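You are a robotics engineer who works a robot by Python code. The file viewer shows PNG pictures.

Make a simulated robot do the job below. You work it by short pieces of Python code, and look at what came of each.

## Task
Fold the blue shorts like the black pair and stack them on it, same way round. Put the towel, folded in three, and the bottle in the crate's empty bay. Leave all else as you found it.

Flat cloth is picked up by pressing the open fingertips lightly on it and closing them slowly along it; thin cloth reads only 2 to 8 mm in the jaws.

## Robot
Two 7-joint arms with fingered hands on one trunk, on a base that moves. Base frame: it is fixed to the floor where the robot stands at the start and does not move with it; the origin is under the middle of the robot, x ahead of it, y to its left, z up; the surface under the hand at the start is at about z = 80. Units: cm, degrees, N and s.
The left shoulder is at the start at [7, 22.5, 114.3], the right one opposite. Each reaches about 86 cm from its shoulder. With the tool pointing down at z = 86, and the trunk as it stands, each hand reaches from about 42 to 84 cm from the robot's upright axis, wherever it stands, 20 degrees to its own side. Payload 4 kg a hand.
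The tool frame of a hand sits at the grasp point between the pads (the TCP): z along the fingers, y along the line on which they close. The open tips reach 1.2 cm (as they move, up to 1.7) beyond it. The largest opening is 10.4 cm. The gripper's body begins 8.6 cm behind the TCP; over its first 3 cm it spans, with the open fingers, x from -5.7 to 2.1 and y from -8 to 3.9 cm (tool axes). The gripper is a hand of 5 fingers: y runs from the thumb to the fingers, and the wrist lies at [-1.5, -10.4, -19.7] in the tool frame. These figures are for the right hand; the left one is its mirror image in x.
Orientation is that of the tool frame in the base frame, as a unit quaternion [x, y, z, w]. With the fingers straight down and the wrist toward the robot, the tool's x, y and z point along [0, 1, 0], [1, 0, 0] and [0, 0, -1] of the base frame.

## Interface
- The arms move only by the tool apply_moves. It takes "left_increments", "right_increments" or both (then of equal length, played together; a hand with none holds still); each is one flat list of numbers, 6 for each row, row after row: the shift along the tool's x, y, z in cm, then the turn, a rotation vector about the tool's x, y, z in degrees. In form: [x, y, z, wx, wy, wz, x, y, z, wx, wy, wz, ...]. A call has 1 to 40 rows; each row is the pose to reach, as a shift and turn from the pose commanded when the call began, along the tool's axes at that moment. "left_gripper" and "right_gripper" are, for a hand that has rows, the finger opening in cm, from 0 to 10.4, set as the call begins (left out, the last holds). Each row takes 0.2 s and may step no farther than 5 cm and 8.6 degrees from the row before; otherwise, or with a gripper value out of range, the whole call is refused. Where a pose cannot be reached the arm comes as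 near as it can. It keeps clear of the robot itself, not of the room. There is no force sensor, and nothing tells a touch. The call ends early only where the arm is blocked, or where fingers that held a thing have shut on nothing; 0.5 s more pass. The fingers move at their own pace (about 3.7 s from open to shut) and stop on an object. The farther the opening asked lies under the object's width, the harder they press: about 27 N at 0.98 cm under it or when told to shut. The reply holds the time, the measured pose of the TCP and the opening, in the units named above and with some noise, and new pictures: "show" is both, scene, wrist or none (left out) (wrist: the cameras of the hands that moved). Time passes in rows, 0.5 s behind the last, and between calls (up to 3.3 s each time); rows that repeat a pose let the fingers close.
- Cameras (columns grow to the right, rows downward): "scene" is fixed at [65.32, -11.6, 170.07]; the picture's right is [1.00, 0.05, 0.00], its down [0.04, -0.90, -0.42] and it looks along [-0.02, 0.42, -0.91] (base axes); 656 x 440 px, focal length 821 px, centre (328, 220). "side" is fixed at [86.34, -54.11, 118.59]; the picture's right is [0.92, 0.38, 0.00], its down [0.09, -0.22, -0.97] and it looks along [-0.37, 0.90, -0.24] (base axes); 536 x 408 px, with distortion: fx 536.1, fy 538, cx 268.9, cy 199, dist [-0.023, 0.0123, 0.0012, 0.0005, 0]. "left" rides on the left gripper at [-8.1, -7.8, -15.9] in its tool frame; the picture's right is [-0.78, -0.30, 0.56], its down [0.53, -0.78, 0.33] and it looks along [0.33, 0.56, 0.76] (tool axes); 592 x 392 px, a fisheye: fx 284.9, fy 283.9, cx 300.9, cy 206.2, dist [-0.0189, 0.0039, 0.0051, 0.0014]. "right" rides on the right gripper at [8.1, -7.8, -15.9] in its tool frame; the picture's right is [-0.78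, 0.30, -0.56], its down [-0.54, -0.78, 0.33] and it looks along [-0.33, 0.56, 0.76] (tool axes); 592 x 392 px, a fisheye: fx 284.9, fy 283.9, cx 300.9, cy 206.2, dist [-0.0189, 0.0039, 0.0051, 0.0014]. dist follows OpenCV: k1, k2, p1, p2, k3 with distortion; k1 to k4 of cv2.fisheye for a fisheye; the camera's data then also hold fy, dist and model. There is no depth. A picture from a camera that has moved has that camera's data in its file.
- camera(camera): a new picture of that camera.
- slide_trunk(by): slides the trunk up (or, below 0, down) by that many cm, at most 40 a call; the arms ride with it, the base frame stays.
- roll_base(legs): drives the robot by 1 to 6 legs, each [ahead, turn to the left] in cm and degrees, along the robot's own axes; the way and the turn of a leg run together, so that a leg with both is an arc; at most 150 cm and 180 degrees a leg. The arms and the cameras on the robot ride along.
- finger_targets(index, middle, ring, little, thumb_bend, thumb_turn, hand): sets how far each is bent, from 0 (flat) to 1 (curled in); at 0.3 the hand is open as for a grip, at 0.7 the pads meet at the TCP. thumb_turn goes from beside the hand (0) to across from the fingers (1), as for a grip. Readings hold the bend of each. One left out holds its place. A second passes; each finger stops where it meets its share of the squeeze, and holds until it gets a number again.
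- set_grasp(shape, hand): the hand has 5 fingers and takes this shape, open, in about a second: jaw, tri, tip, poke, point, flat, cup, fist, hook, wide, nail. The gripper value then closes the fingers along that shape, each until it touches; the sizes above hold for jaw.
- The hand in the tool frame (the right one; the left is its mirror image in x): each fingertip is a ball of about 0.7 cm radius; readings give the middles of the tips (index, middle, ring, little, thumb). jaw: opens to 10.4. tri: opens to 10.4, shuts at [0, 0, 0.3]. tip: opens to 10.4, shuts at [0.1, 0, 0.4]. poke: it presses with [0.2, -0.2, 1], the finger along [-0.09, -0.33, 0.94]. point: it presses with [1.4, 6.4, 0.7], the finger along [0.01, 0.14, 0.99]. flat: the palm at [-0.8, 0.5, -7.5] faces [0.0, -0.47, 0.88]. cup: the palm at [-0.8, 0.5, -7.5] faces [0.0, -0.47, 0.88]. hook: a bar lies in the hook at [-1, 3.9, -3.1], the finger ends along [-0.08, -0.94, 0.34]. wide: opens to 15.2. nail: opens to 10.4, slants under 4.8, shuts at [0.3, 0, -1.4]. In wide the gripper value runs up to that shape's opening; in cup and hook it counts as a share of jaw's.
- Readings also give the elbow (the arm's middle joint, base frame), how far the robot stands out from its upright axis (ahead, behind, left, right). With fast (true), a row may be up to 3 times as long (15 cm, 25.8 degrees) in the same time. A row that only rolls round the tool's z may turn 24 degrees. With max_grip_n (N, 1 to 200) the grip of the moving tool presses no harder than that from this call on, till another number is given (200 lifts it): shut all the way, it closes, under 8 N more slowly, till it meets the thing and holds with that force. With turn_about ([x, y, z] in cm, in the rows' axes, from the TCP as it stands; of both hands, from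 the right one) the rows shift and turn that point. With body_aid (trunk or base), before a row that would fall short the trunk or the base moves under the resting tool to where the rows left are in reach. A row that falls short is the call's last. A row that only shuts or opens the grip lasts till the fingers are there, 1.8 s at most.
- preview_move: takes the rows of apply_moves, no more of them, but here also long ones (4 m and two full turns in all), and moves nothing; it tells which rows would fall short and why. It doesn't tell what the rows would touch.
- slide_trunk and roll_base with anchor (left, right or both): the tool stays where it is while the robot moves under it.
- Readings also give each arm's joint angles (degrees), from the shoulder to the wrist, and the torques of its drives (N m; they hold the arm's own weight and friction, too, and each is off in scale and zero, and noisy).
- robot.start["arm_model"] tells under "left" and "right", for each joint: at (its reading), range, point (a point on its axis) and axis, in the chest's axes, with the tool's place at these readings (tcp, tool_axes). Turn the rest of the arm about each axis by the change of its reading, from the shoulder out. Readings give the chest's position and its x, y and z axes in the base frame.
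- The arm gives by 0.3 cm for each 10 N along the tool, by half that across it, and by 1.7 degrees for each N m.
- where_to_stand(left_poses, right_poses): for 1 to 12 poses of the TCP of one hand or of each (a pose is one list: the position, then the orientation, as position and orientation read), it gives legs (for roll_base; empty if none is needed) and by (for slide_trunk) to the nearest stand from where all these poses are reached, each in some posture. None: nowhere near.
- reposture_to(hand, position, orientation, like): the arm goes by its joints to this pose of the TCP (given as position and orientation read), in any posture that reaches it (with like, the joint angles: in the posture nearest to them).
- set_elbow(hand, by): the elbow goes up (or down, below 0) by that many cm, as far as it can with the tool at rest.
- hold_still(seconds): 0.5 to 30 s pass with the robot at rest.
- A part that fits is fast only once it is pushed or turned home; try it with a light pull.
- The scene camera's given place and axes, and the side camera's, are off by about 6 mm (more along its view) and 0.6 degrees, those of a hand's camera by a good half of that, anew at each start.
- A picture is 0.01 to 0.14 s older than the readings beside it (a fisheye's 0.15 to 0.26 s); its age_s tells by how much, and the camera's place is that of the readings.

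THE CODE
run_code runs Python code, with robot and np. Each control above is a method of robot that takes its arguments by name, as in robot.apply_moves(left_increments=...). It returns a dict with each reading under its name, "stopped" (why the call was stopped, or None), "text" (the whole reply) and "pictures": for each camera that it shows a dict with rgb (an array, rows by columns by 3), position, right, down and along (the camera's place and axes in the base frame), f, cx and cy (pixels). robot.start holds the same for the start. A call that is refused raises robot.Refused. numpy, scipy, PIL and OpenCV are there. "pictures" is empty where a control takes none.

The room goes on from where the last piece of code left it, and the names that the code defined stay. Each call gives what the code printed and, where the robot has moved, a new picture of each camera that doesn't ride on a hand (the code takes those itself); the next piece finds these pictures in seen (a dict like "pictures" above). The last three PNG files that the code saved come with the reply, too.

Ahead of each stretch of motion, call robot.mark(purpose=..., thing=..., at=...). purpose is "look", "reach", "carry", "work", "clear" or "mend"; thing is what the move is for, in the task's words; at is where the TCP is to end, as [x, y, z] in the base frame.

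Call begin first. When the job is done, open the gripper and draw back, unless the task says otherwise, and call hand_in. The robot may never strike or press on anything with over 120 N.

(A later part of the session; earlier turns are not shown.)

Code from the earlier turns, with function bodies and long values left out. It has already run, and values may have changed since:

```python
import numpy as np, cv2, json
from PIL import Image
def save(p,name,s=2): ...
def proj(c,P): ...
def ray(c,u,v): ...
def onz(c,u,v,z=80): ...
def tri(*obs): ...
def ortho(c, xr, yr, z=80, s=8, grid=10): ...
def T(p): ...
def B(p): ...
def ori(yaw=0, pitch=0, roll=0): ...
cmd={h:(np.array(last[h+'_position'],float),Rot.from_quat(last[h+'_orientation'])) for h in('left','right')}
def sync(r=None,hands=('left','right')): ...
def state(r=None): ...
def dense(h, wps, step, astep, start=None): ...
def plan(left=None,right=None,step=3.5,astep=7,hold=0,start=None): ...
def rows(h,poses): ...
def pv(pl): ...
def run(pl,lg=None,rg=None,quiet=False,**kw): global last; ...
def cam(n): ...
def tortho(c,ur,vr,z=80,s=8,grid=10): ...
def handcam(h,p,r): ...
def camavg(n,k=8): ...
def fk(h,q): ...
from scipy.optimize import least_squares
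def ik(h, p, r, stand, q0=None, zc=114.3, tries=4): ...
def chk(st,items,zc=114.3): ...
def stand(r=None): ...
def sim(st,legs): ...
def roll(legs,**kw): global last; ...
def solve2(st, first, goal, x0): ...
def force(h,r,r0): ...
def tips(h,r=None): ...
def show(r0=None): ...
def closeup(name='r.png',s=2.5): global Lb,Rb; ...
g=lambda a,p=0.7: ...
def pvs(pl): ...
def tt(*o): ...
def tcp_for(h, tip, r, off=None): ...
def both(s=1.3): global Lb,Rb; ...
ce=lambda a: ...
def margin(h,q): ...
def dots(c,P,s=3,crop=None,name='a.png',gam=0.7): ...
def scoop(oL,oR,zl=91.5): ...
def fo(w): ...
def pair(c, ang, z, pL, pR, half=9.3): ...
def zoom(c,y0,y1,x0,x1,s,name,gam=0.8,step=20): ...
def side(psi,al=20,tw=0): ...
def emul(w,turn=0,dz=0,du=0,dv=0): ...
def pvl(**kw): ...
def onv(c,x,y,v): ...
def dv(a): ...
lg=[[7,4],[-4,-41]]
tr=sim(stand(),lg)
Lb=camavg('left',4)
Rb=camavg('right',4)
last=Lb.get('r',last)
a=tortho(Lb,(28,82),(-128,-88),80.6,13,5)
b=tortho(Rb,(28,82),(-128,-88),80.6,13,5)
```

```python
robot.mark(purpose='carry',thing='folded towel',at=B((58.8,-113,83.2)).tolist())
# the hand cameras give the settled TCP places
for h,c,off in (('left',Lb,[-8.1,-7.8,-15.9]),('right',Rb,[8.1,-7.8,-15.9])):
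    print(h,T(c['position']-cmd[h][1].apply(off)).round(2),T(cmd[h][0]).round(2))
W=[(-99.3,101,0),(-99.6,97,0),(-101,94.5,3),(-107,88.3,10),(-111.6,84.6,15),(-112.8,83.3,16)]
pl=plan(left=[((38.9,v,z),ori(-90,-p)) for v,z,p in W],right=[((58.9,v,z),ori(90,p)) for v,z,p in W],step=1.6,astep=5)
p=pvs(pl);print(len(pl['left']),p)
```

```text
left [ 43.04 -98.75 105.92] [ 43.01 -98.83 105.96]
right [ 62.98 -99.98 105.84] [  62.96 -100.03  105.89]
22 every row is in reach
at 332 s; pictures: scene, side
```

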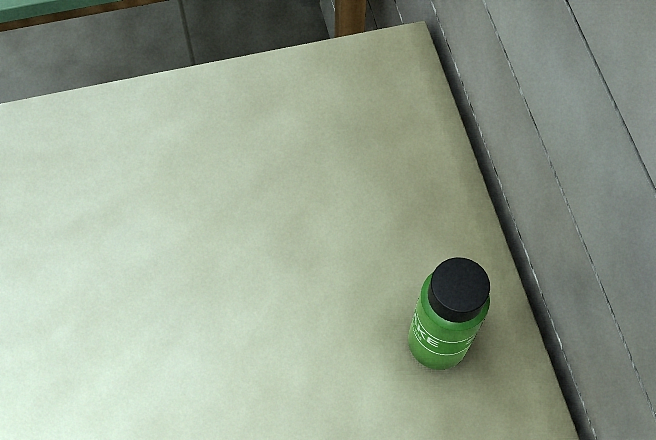

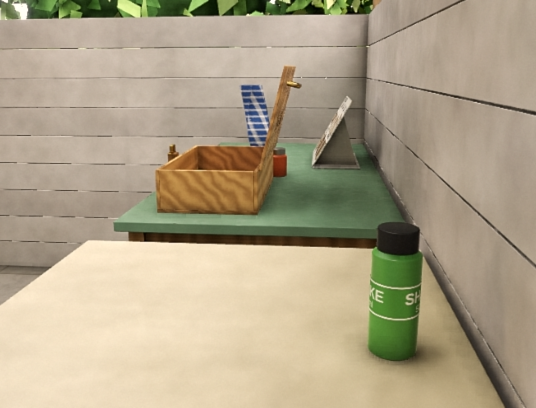

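```python
W=[(-100.5,102,0),(-100.6,97.3,0),(-101.6,94.7,3),(-107.3,88.5,10),(-111.8,84.7,15),(-113.0,83.3,16)]
pl=plan(left=[((39,v,z),ori(-90,-p)) for v,z,p in W],right=[((59,v,z),ori(90,p)) for v,z,p in W],step=1.6,astep=5)
p=pvs(pl);print(len(pl['left']),p)
if 'every row' in p:
    r0=last
    run(pl);show(r0)
    both(1.3)
    a=tortho(Lb,(28,82),(-128,-88),81.8,13,5);b=tortho(Rb,(28,82),(-128,-88),81.8,13,5)
    Image.fromarray(np.hstack([g(a,0.8),g(b,0.8)])).save('o.png')
```

```text
21 every row is in reach
left T [  39.03 -113.01   83.39] cmdT [  39.  -113.    83.3] angerr 0.2 w 0.0 q [54.3, -11.4, -87.9, 68.4, -118.8, 65.8, 160.2] elb [ 30. -80. 109.]
right T [  58.94 -113.01   83.33] cmdT [  59.  -113.    83.3] angerr 0.4 w 0.0 q [40.6, 35.3, -42.2, 54.0, 105.9, -70.8, -91.3] elb [  31. -134.  107.]
t 336.9 stopped None base [27.66, -94.69, 25.2] chest [27.3, -94.4, 127.32]
left tips [[38.28, -113.22, 82.95], [40.25, -113.32, 82.55], [41.82, -113.1, 83.33], [43.38, -113.59, 84.48], [39.41, -112.21, 83.38]] bend [0.69, 0.68, 0.72, 0.72, 0.7, 1.0] F [4.7 7.6 6.4]
right tips [[58.38, -112.61, 83.05], [59.77, -112.62, 82.93], [61.68, -112.97, 83.32], [63.23, -113.28, 84.51], [58.75, -114.28, 82.67]] bend [0.7, 0.71, 0.72, 0.72, 0.66, 1.0] F [11.2  6.  -2.9]
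at 337 s; pictures: scene, side, r.png, o.png
```

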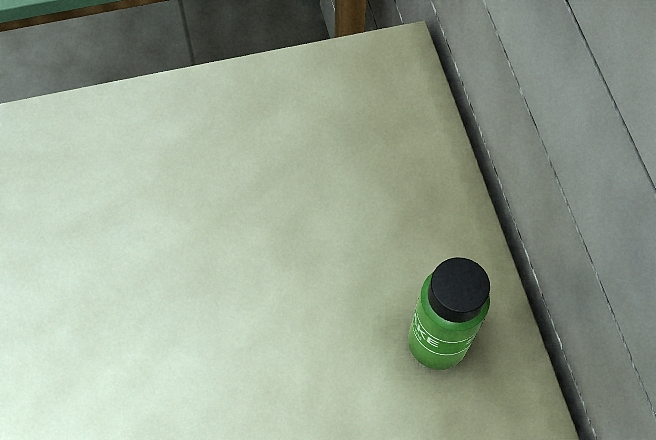

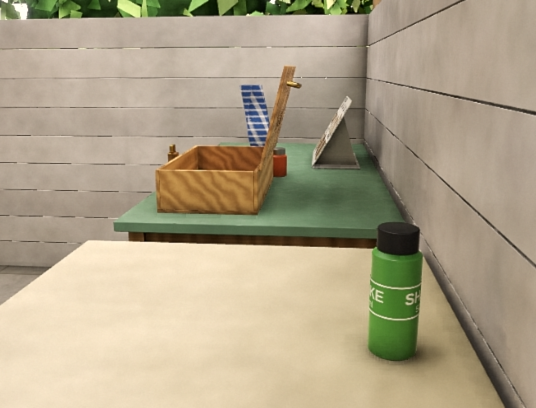

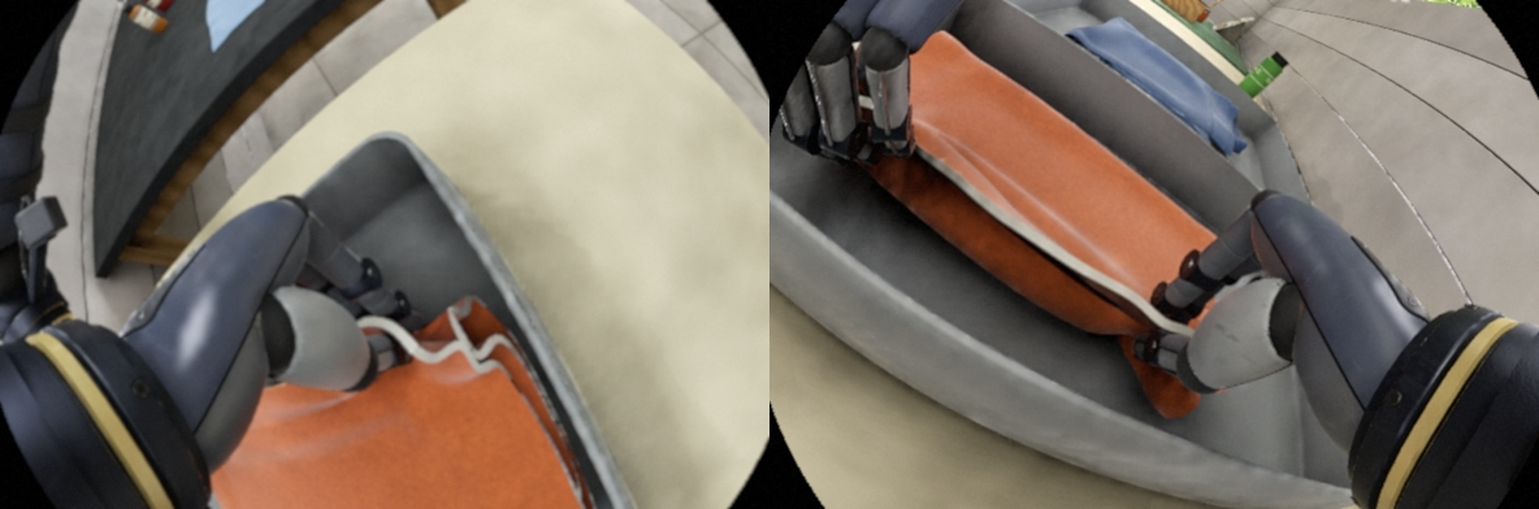

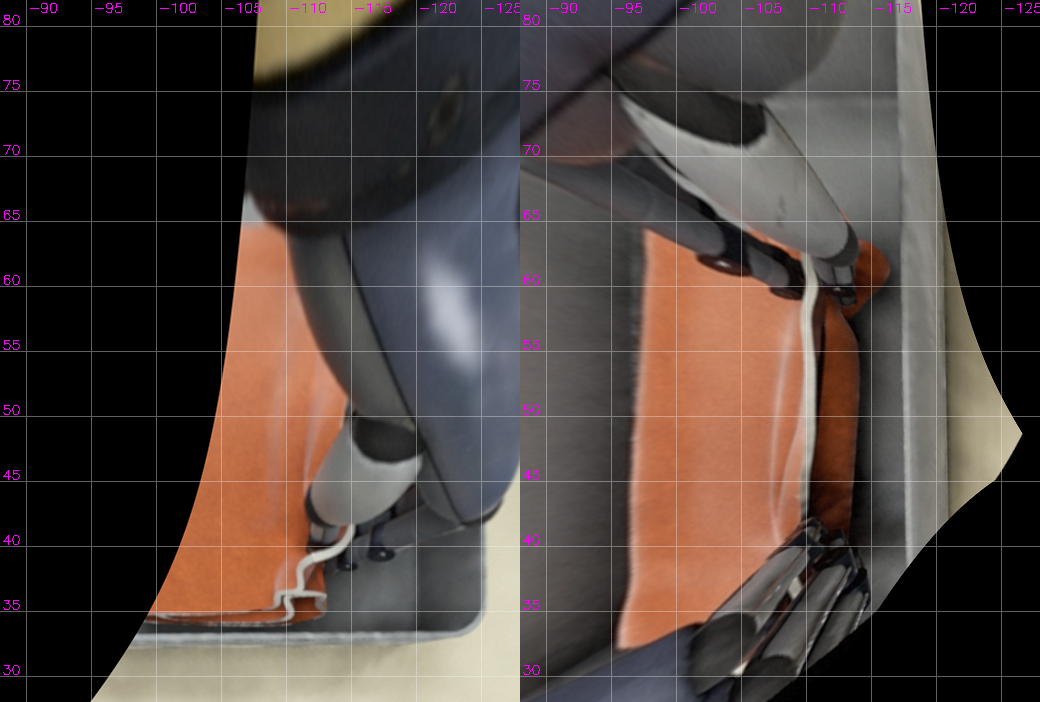

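```python
robot.mark(purpose='clear',thing='folded towel',at=B((58,-112,98)).tolist())
W=[(-113.8,83.4,14),(-114.8,83.7,10)]
pl=plan(left=[((39,v,z),ori(-90,-p)) for v,z,p in W],right=[((59,v,z),ori(90,p)) for v,z,p in W],step=0.3,astep=5)
print(len(pl['left']),pvs(pl))
run(pl,lg=3.7,rg=3.7,quiet=True)
pl=plan(left=[((39,-115.3,87),ori(-90,-6)),((39,-112,98),ori(-85,0))],right=[((59,-115.3,87),ori(90,6)),((58,-112,98),ori(85,0))],step=2,astep=5)
run(pl)
both(1.3)
a=tortho(Lb,(28,82),(-128,-88),82,13,5);b=tortho(Rb,(28,82),(-128,-88),82,13,5)
Image.fromarray(np.hstack([g(a,0.8),g(b,0.8)])).save('o.png')
```

```text
7 every row is in reach
left T [  39.03 -111.88   98.03] cmdT [  39. -112.   98.] angerr 0.3 w 3.74 q [60.4, 0.8, -76.0, 94.2, -114.5, 67.3, 172.1] elb [ 31. -72. 111.]
right T [  57.99 -111.88   98.03] cmdT [  58. -112.   98.] angerr 0.2 w 3.67 q [53.0, 45.6, -48.6, 83.8, 91.9, -75.0, -51.1] elb [  32. -139.  114.]
t 340.9 stopped None base [27.66, -94.69, 25.1] chest [27.28, -94.33, 127.18]
at 341 s; pictures: scene, side, r.png, o.png
```

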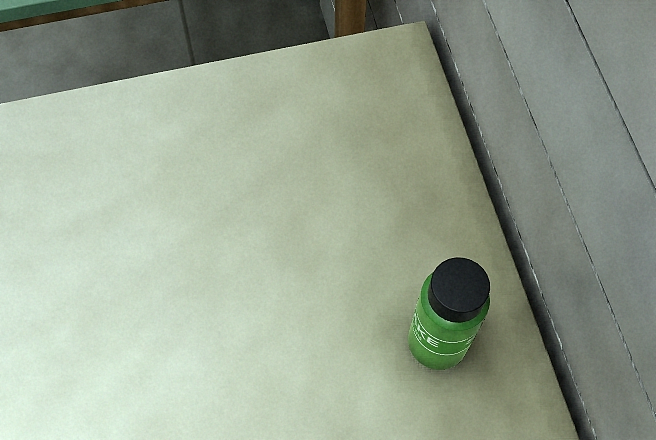

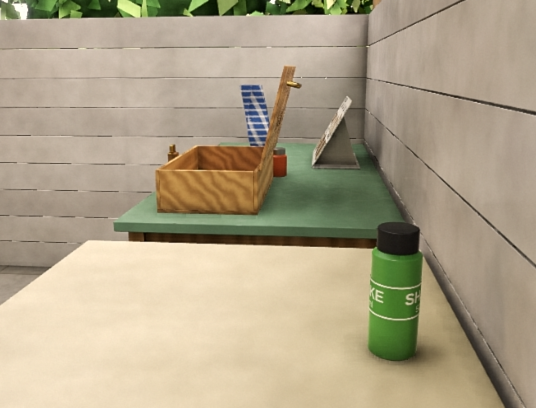

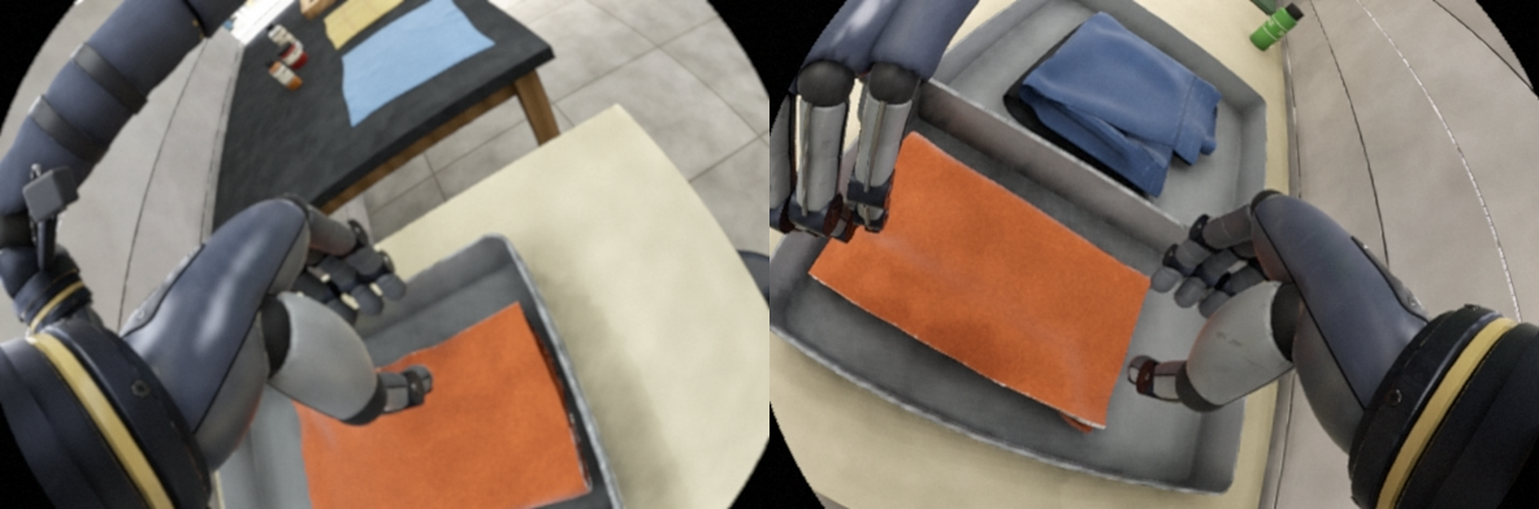

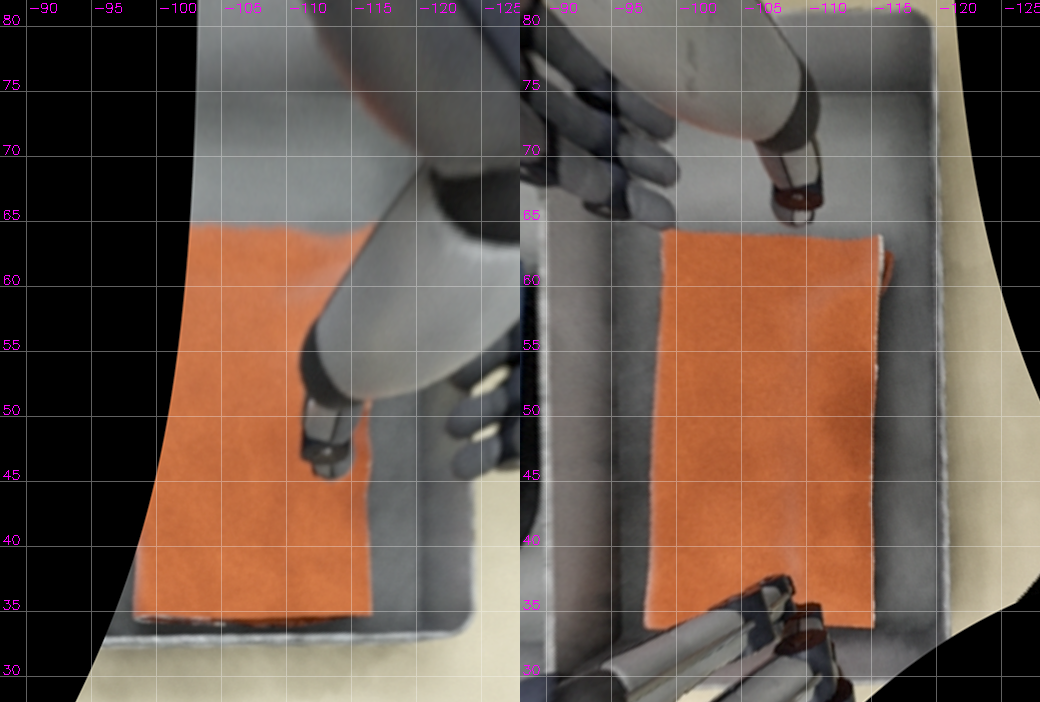

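```python
sc=camavg('scene',4);sd=camavg('side',4)
zoom(sc,245,380,395,505,7,'sc.png',step=10);zoom(sd,210,370,350,440,6,'sd.png',step=10)
zoom(Rb,80,350,20,320,3.6,'r.png')
```

```text
at 341 s; pictures: sc.png, sd.png, r.png
```

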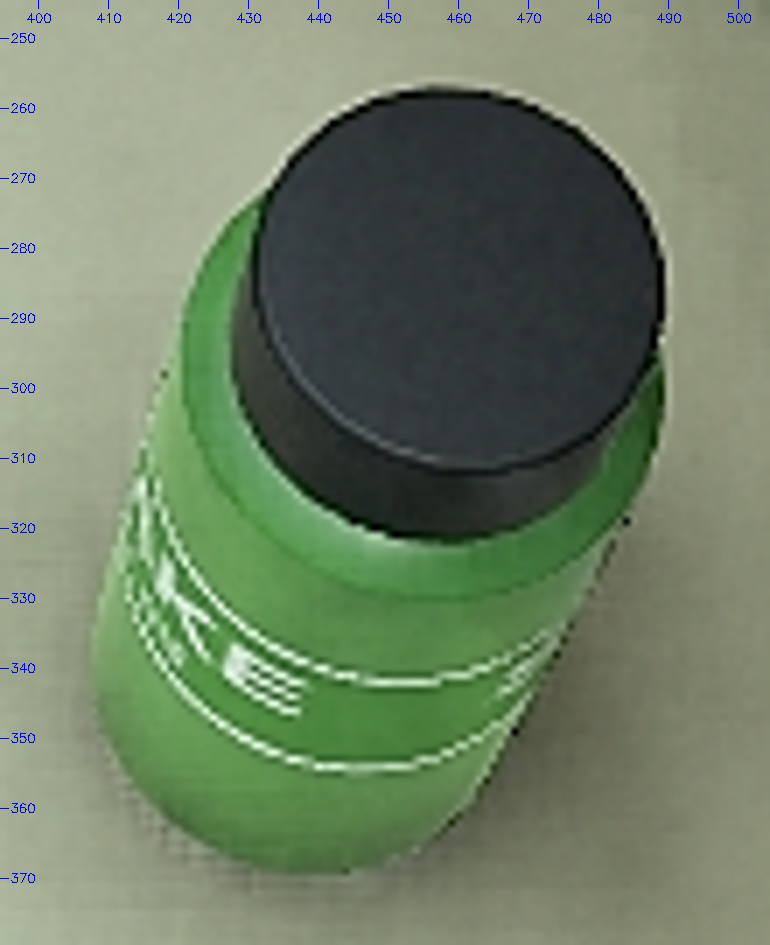

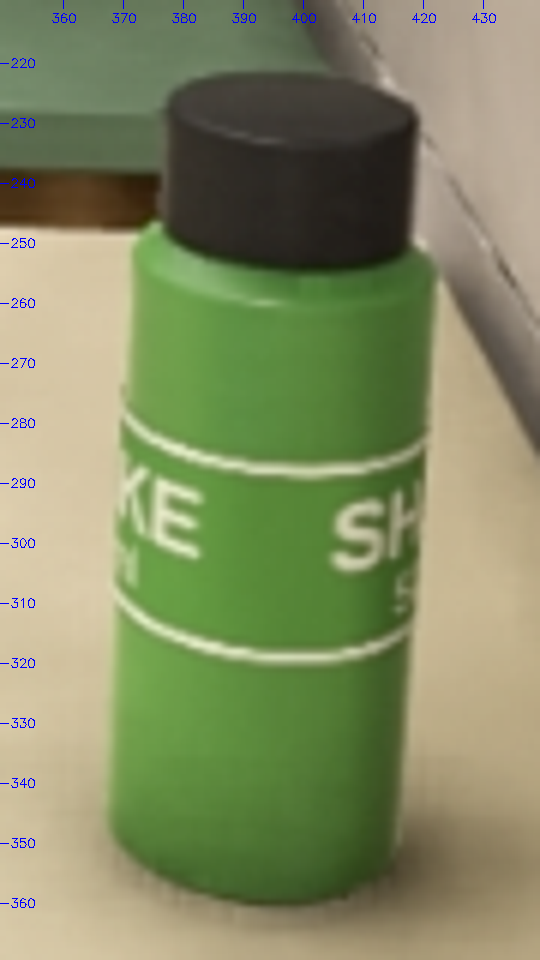

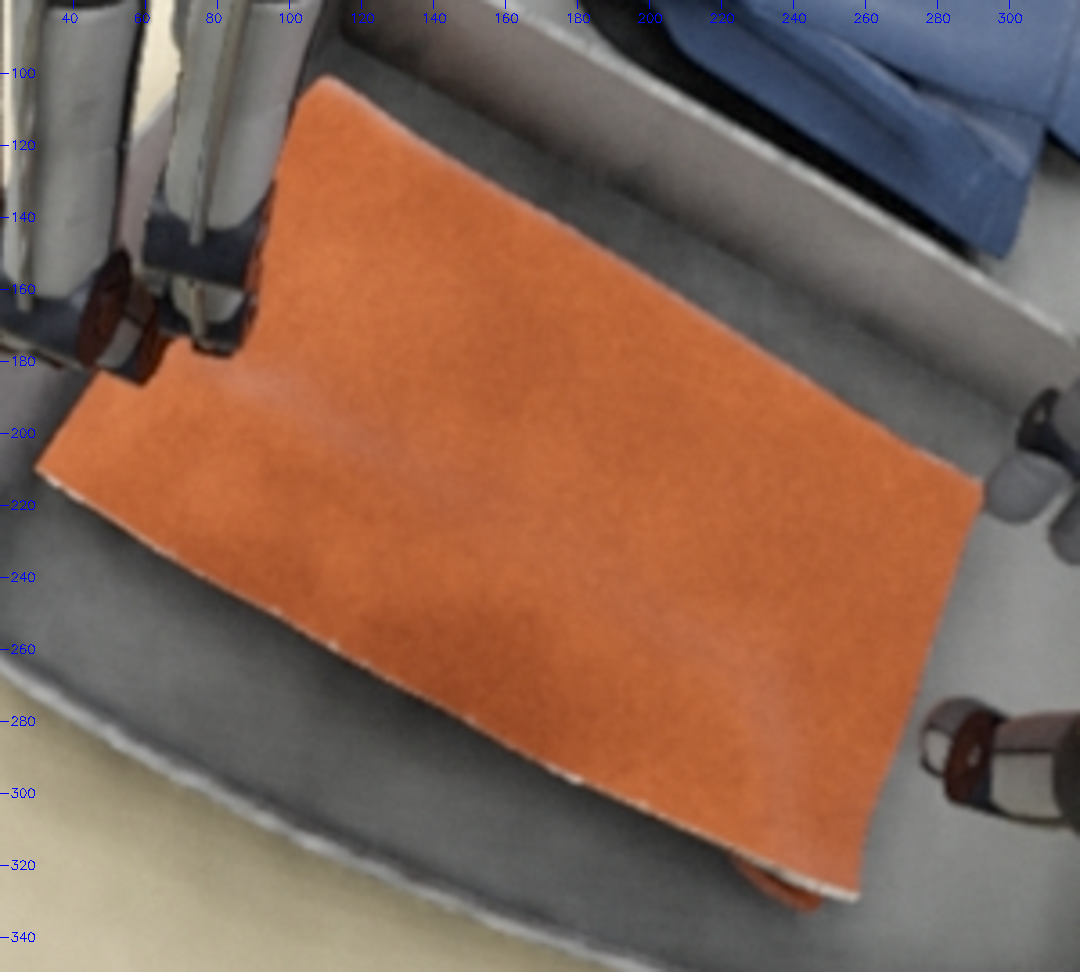

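```python
top,e=tt((sc,460.2,284.3),(sd,398,227.3));print('top',top,e)
print('cap dia',np.linalg.norm(onz(sc,430.7,283,top[2])-onz(sc,489.7,285,top[2])).round(2))
print('shoulder',onv(sd,397,251,top[1]),'cap bottom',onv(sd,397,246.5,top[1]),'bottom',onv(sd,392,349,top[1]))
print('body dia',np.linalg.norm(onz(sc,420.5,296,94.3)-onz(sc,489.5,300,94.3)).round(2), T(onz(sc,455,298,94.3)).round(1),T(onz(sc,439,339,80.2)).round(1))
qn=[60,45,-60,70,50,-70,30]
for s in ((-2,-55,88),(-2,-50,85),(-2,-45,85),(-2,-40,85),(-2,-45,75)):
    for yaw in (20,45):
        print('pick',s,yaw,*ik('right',(77.5,-6.9,95.5),ori(yaw,0),s,q0=qn,zc=127.3,tries=2))
for s in ((-2,-45,0),(-2,-45,-15),(-2,-55,0),(-2,-55,10),(-2,-65,15),(-2,-75,30)):
    for yaw in (-25,):
        print('place',s,yaw,*ik('right',(70.2,-108,96),ori(yaw,0),s,q0=qn,zc=127.3,tries=2))
```

```text
top [77.6 -6.6 98. ] [0.15, 0.15]
cap dia 5.51
shoulder [77.5 -6.6 94.7] cap bottom [77.5 -6.6 95.3] bottom [77.6 -6.6 80.1]
body dia 6.72 [77.8 -6.6 94.3] [78.  -6.5 80.2]
pick (-2, -55, 88) 20 0.0 [46.0, 62.0, -31.0, 41.0, 39.0, -59.0, 45.0] [50.0, -37.0, 117.0]
pick (-2, -55, 88) 45 0.0 [40.0, 61.0, -13.0, 39.0, 49.0, -54.0, 6.0] [50.0, -38.0, 116.0]
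pick (-2, -50, 85) 20 0.0 [36.0, 67.0, -27.0, 54.0, 42.0, -61.0, 49.0] [52.0, -38.0, 117.0]
pick (-2, -50, 85) 45 0.0 [27.0, 64.0, -7.0, 51.0, 53.0, -55.0, 10.0] [51.0, -39.0, 115.0]
pick (-2, -45, 85) 20 0.0 [17.0, 77.0, -21.0, 65.0, 50.0, -57.0, 56.0] [53.0, -39.0, 120.0]
pick (-2, -45, 85) 45 0.0 [4.0, 72.0, 4.0, 61.0, 62.0, -51.0, 15.0] [53.0, -40.0, 117.0]
pick (-2, -40, 85) 20 0.0 [-11.0, 68.0, 21.0, 73.0, 40.0, -64.0, 47.0] [52.0, -38.0, 115.0]
pick (-2, -40, 85) 45 0.0 [16.0, 95.0, -49.0, 68.0, 94.0, -26.0, 22.0] [54.0, -37.0, 129.0]
pick (-2, -45, 75) 20 0.0 [46.0, 61.0, -37.0, 58.0, 40.0, -63.0, 49.0] [52.0, -39.0, 116.0]
pick (-2, -45, 75) 45 0.0 [39.0, 61.0, -25.0, 55.0, 54.0, -55.0, 13.0] [52.0, -40.0, 116.0]
place (-2, -45, 0) -25 3.03 [75.0, 36.0, -46.0, 7.0, 59.0, -42.0, -8.0] [32.0, -86.0, 121.0]
place (-2, -45, -15) -25 6.96 [76.0, 18.0, -42.0, 7.0, 46.0, -39.0, -3.0] [27.0, -85.0, 121.0]
place (-2, -55, 0) -25 0.0 [68.0, 39.0, -55.0, 32.0, 53.0, -51.0, 17.0] [30.0, -97.0, 119.0]
place (-2, -55, 10) -25 0.0 [53.0, 57.0, -42.0, 48.0, 51.0, -54.0, 23.0] [30.0, -100.0, 117.0]
place (-2, -65, 15) -25 0.0 [43.0, 64.0, -41.0, 70.0, 46.0, -61.0, 45.0] [29.0, -110.0, 117.0]
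place (-2, -75, 30) -25 0.0 [1.0, 85.0, -16.0, 89.0, 49.0, -57.0, 71.0] [33.0, -118.0, 124.0]
at 341 s; pictures: none, as the robot has not moved
```

```python
robot.mark(purpose='reach',thing='bottle',at=B((77.6,-6.7,93.7)).tolist())
lg=[[0,83],[40,0],[5,-5]]
print(sim(stand(),lg)[-1].round(1))
roll(lg)
```

```text
[ -1.6 -53.7  86.4]
left T [ 22.58 -17.02  97.89] cmdT [ 22.58 -17.02  97.89] angerr 0.0 w 3.74 q [60.3, 0.8, -76.0, 94.3, -114.6, 67.3, 172.2] elb [-18. -15. 111.]
right T [27.22  1.37 97.84] cmdT [27.22  1.37 97.84] angerr 0.0 w 3.67 q [53.0, 45.6, -48.6, 83.7, 91.9, -75.2, -51.5] elb [ 47. -30. 114.]
t 348.0 stopped None base [14.93, -50.58, 101.0] chest [14.8, -50.42, 127.19]
stand [ -0.2 -52.7  84.3]
at 348 s; pictures: scene, side
```

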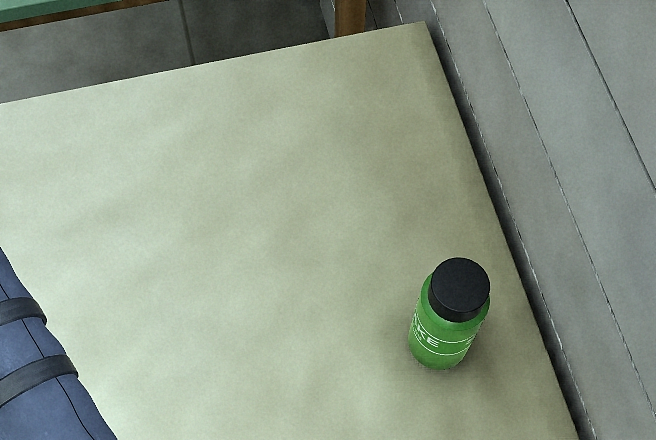

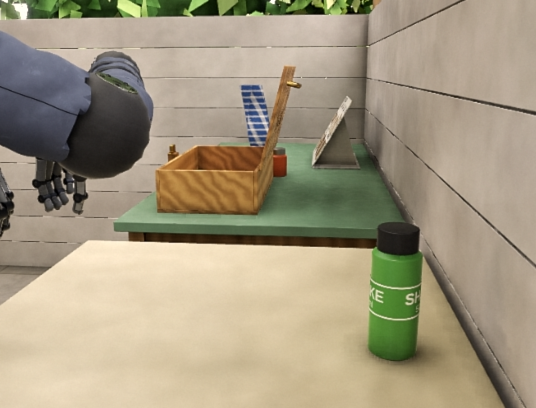

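```python
Lb=cam('left');Rb=cam('right')
for h,c,off in (('left',Lb,[-8.1,-7.8,-15.9]),('right',Rb,[8.1,-7.8,-15.9])):
    p=c['position']-cmd[h][1].apply(off);print(h,T(p).round(2),T(cmd[h][0]).round(2))
    cmd[h]=(p,cmd[h][1])
yw=40;xt=dv(yw+90)
G=np.array([77.6,-6.7,93.7])+0.3*xt
for lw in ([((4,-15,103),ori(5,10)),((-12,-16,104),ori(15,15))],[((4,-15,103),ori(0,15)),((-12,-16,104),ori(-5,25))]):
    pl=plan(left=lw+[lw[-1]],right=[((52,-1,104),ori(102,0)),((73,-6,104.5),ori(48,0)),(G+[0,0,8.5],ori(yw,0))],step=3.5,astep=8)
    p=pvs(pl);print(len(pl['left']),p)
    if 'every row' in p: break
if 'every row' in p:
    run(pl,rg=10.4);show()
    Rb=camavg('right',3);zoom(Rb,100,392,120,440,3.3,'r.png')
```

```text
left [ 22.57 -17.1   97.87] [ 22.58 -17.02  97.89]
right [27.27  1.27 97.82] [27.22  1.37 97.84]
17 every row is in reach
left T [-12.06 -16.17 104.11] cmdT [-12. -16. 104.] angerr 0.2 w 3.74 q [9.8, 67.2, -17.3, 138.8, -92.8, 52.9, 158.5] elb [-52. -37. 114.]
right T [ 77.29  -6.52 102.32] cmdT [ 77.41  -6.47 102.2 ] angerr 0.3 w 9.69 q [49.0, 71.4, -38.0, 55.9, 57.2, -59.4, 26.5] elb [ 54. -41. 121.]
t 352.5 stopped None base [14.94, -50.61, 101.0] chest [14.8, -50.69, 127.24]
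left tips [[-9.32, -16.04, 104.4], [-9.82, -14.44, 104.47], [-10.42, -12.79, 104.88], [-10.87, -11.42, 106.09], [-14.48, -16.81, 103.16]] bend [0.56, 0.56, 0.56, 0.56, 0.56, 1.0] F 
right tips [[81.35, -2.27, 101.99], [82.49, -3.59, 101.9], [83.55, -4.69, 102.35], [84.28, -6.27, 104.13], [72.67, -10.41, 102.18]] bend [0.31, 0.3, 0.3, 0.32, 0.33, 0.97] F
at 353 s; pictures: scene, side, r.png
```

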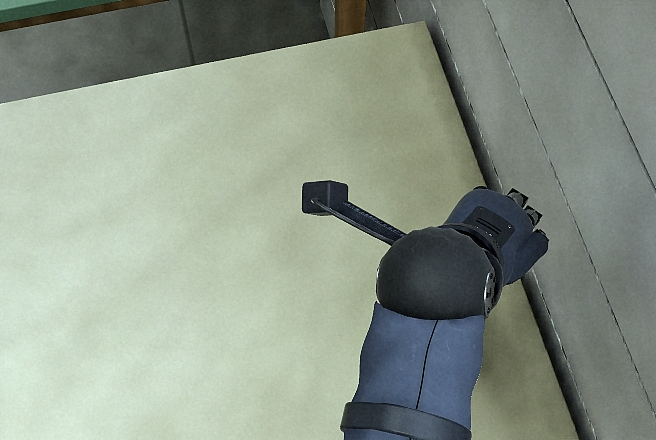

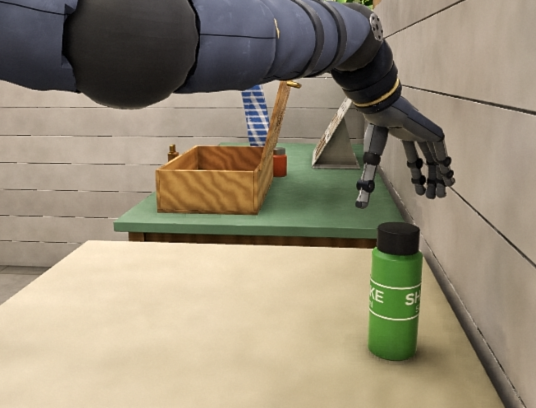

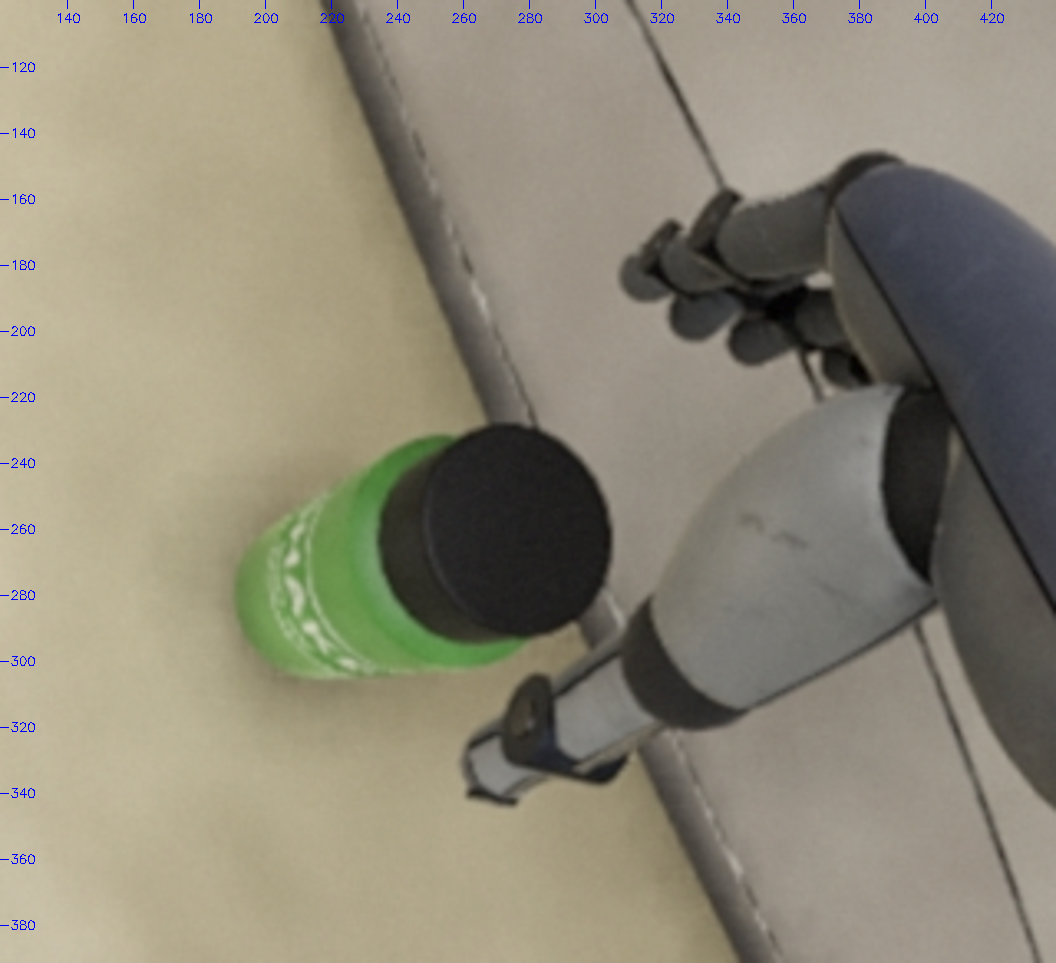

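```python
pts=np.array([T(onz(Rb,x,y,98)) for x,y in ((248.5,258),(274,228),(304.5,262),(280,292),(254,238),(297,240),(298,282),(258,283))])
o=least_squares(lambda x:np.hypot(pts[:,0]-x[0],pts[:,1]-x[1])-x[2],[77.6,-6.7,2.7]).x;print(o.round(2))
C=np.array([(o[0]*2+77.6)/3,(o[1]*2-6.6)/3,93.6])
G=C+0.3*xt;print(G)
if np.hypot(o[0]-77.6,o[1]+6.7)<1.0:
    r0=last
    pl=plan(right=[(G+[0,0,5],ori(yw,0)),(G,ori(yw,0))],step=2,astep=6)
    print(pvs(pl));run(pl,quiet=True)
    run({'right':[cmd['right']]},rg=0,max_grip_n=25);show(r0)
    Rb=camavg('right',2);zoom(Rb,100,392,120,440,3.3,'r.png')
```

```text
[78.42 -6.2   2.7 ]
[77.95677397 -6.10204667 93.6       ]
every row is in reach
left T [-12.07 -16.17 104.12] cmdT [-12. -16. 104.] angerr 0.2 w 3.74 q [9.7, 67.2, -17.3, 138.7, -92.9, 52.8, 158.5] elb [-52. -37. 114.]
right T [77.82 -6.15 93.73] cmdT [77.96 -6.1  93.6 ] angerr 0.3 w 5.67 q [45.1, 65.4, -41.2, 46.1, 58.2, -48.2, 24.8] elb [ 53. -39. 118.]
t 358.3 stopped None base [14.94, -50.61, 101.0] chest [14.8, -50.71, 127.26]
left tips [[-9.33, -16.05, 104.41], [-9.82, -14.45, 104.48], [-10.42, -12.8, 104.89], [-10.87, -11.43, 106.1], [-14.48, -16.81, 103.17]] bend [0.56, 0.56, 0.56, 0.56, 0.56, 1.0] F [ 1.5 -1.2 -0. ]
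right tips [[80.05, -3.47, 93.36], [81.25, -4.6, 93.32], [81.88, -6.32, 93.7], [82.92, -7.43, 94.94], [74.78, -8.74, 93.43]] bend [0.49, 0.48, 0.53, 0.53, 0.48, 0.99] F [-1.3  1.3  0.2]
at 358 s; pictures: scene, side, r.png
```

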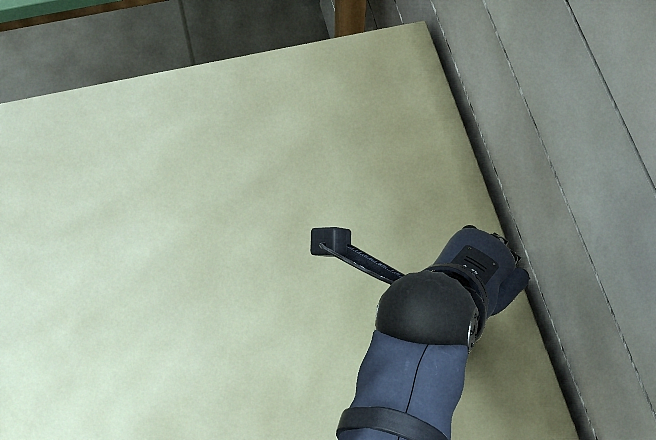

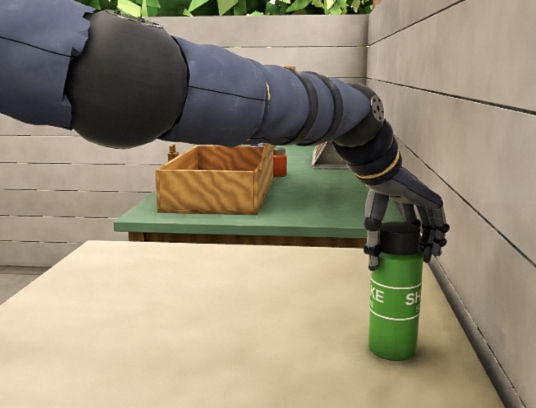

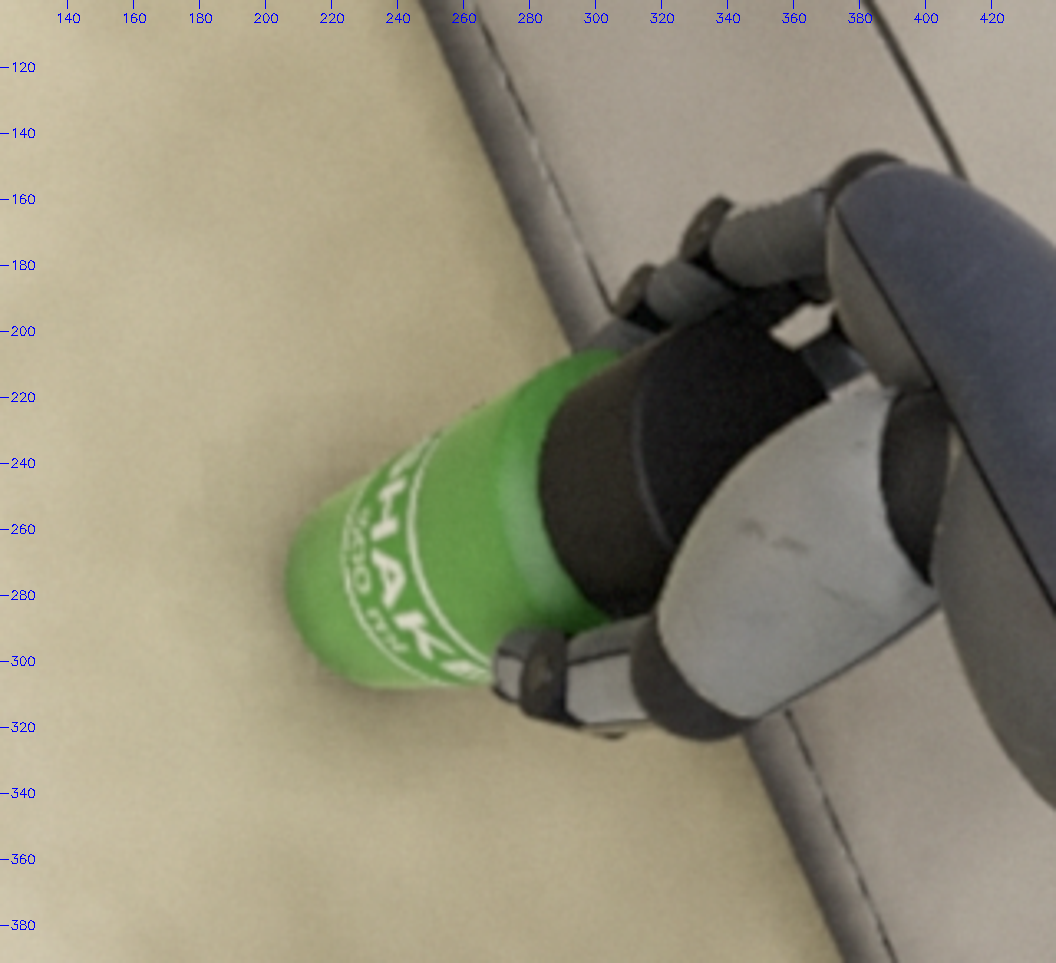

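```python
tp=tips('right')[[0,1,2,4]]
o=least_squares(lambda x:np.hypot(tp[:,0]-x[0],tp[:,1]-x[1])-x[2],[77.8,-6.4,3.9]).x;print(o.round(2))
robot.mark(purpose='carry',thing='bottle',at=B((70.2,-108,94.2)).tolist())
r0=last
pl=plan(right=[((77.4,-6.7,96.5),ori(40,0)),((74.5,-12,103),ori(39,0)),((69.2,-21.8,106),ori(37,0))],step=2,astep=6)
print(pvs(pl));run(pl);show(r0)
Rb=camavg('right',2);zoom(Rb,100,392,120,440,3.3,'r.png')
```

```text
[78.07 -6.76  3.84]
every row is in reach
left T [-12.02 -16.17 104.12] cmdT [-12. -16. 104.] angerr 0.2 w 3.74 q [9.9, 67.2, -17.3, 138.8, -92.7, 53.0, 158.6] elb [-52. -37. 114.]
right T [ 69.09 -21.88 106.01] cmdT [ 69.2 -21.8 106. ] angerr 0.5 w 5.6 q [33.3, 114.5, -57.2, 102.8, 71.2, -40.5, 61.0] elb [ 53. -57. 138.]
t 361.4 stopped None base [14.94, -50.61, 101.0] chest [14.86, -50.68, 127.16]
left tips [[-9.28, -16.04, 104.41], [-9.78, -14.44, 104.48], [-10.38, -12.79, 104.89], [-10.83, -11.42, 106.1], [-14.44, -16.81, 103.17]] bend [0.56, 0.56, 0.56, 0.56, 0.56, 1.0] F [ 1.4 -2.1 -1.1]
right tips [[71.45, -19.31, 105.66], [72.59, -20.5, 105.61], [73.13, -22.26, 105.98], [74.1, -23.42, 107.21], [65.92, -24.29, 105.69]] bend [0.49, 0.48, 0.53, 0.53, 0.48, 0.99] F [-4.6 13.3  4.2]
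at 361 s; pictures: scene, side, r.png
```

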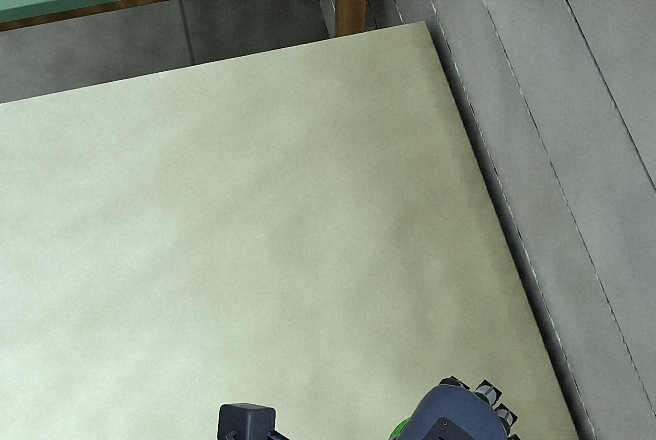

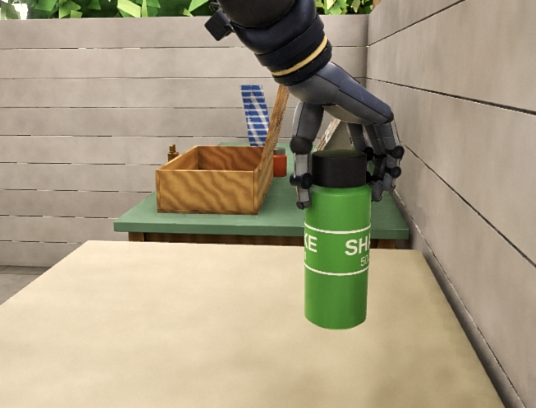

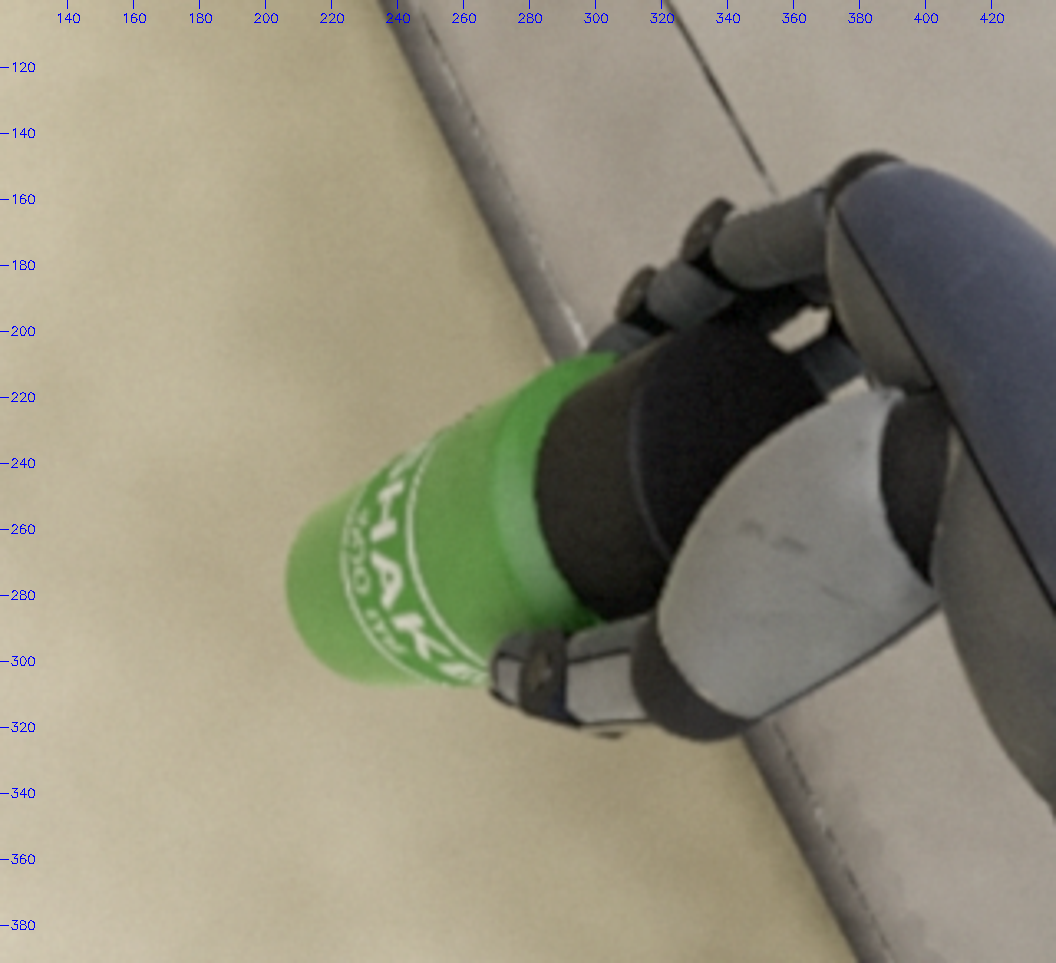

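```python
roll([[0,-64]])
Rb=camavg('right',3);Lb=camavg('left',2)
save(g(Rb['rgb'],0.85),'r.png',2)
b=tortho(Rb,(28,82),(-128,-55),81,11,5);Image.fromarray(g(b,0.8)).save('o.png')
```

```text
left T [ 27.43 -26.13 104.07] cmdT [ 27.43 -26.13 104.07] angerr 0.0 w 3.74 q [10.2, 67.0, -17.5, 138.5, -92.2, 53.3, 157.9] elb [ -9.   0. 114.]
right T [  58.35 -101.33  105.99] cmdT [  58.35 -101.33  105.99] angerr 0.0 w 5.35 q [33.2, 114.4, -56.9, 102.7, 71.3, -41.0, 61.3] elb [  20. -102.  138.]
t 364.9 stopped None base [15.02, -50.46, 37.6] chest [14.99, -50.72, 127.16]
stand [ -0.1 -52.6  20.9]
at 365 s; pictures: scene, side, r.png, o.png
```

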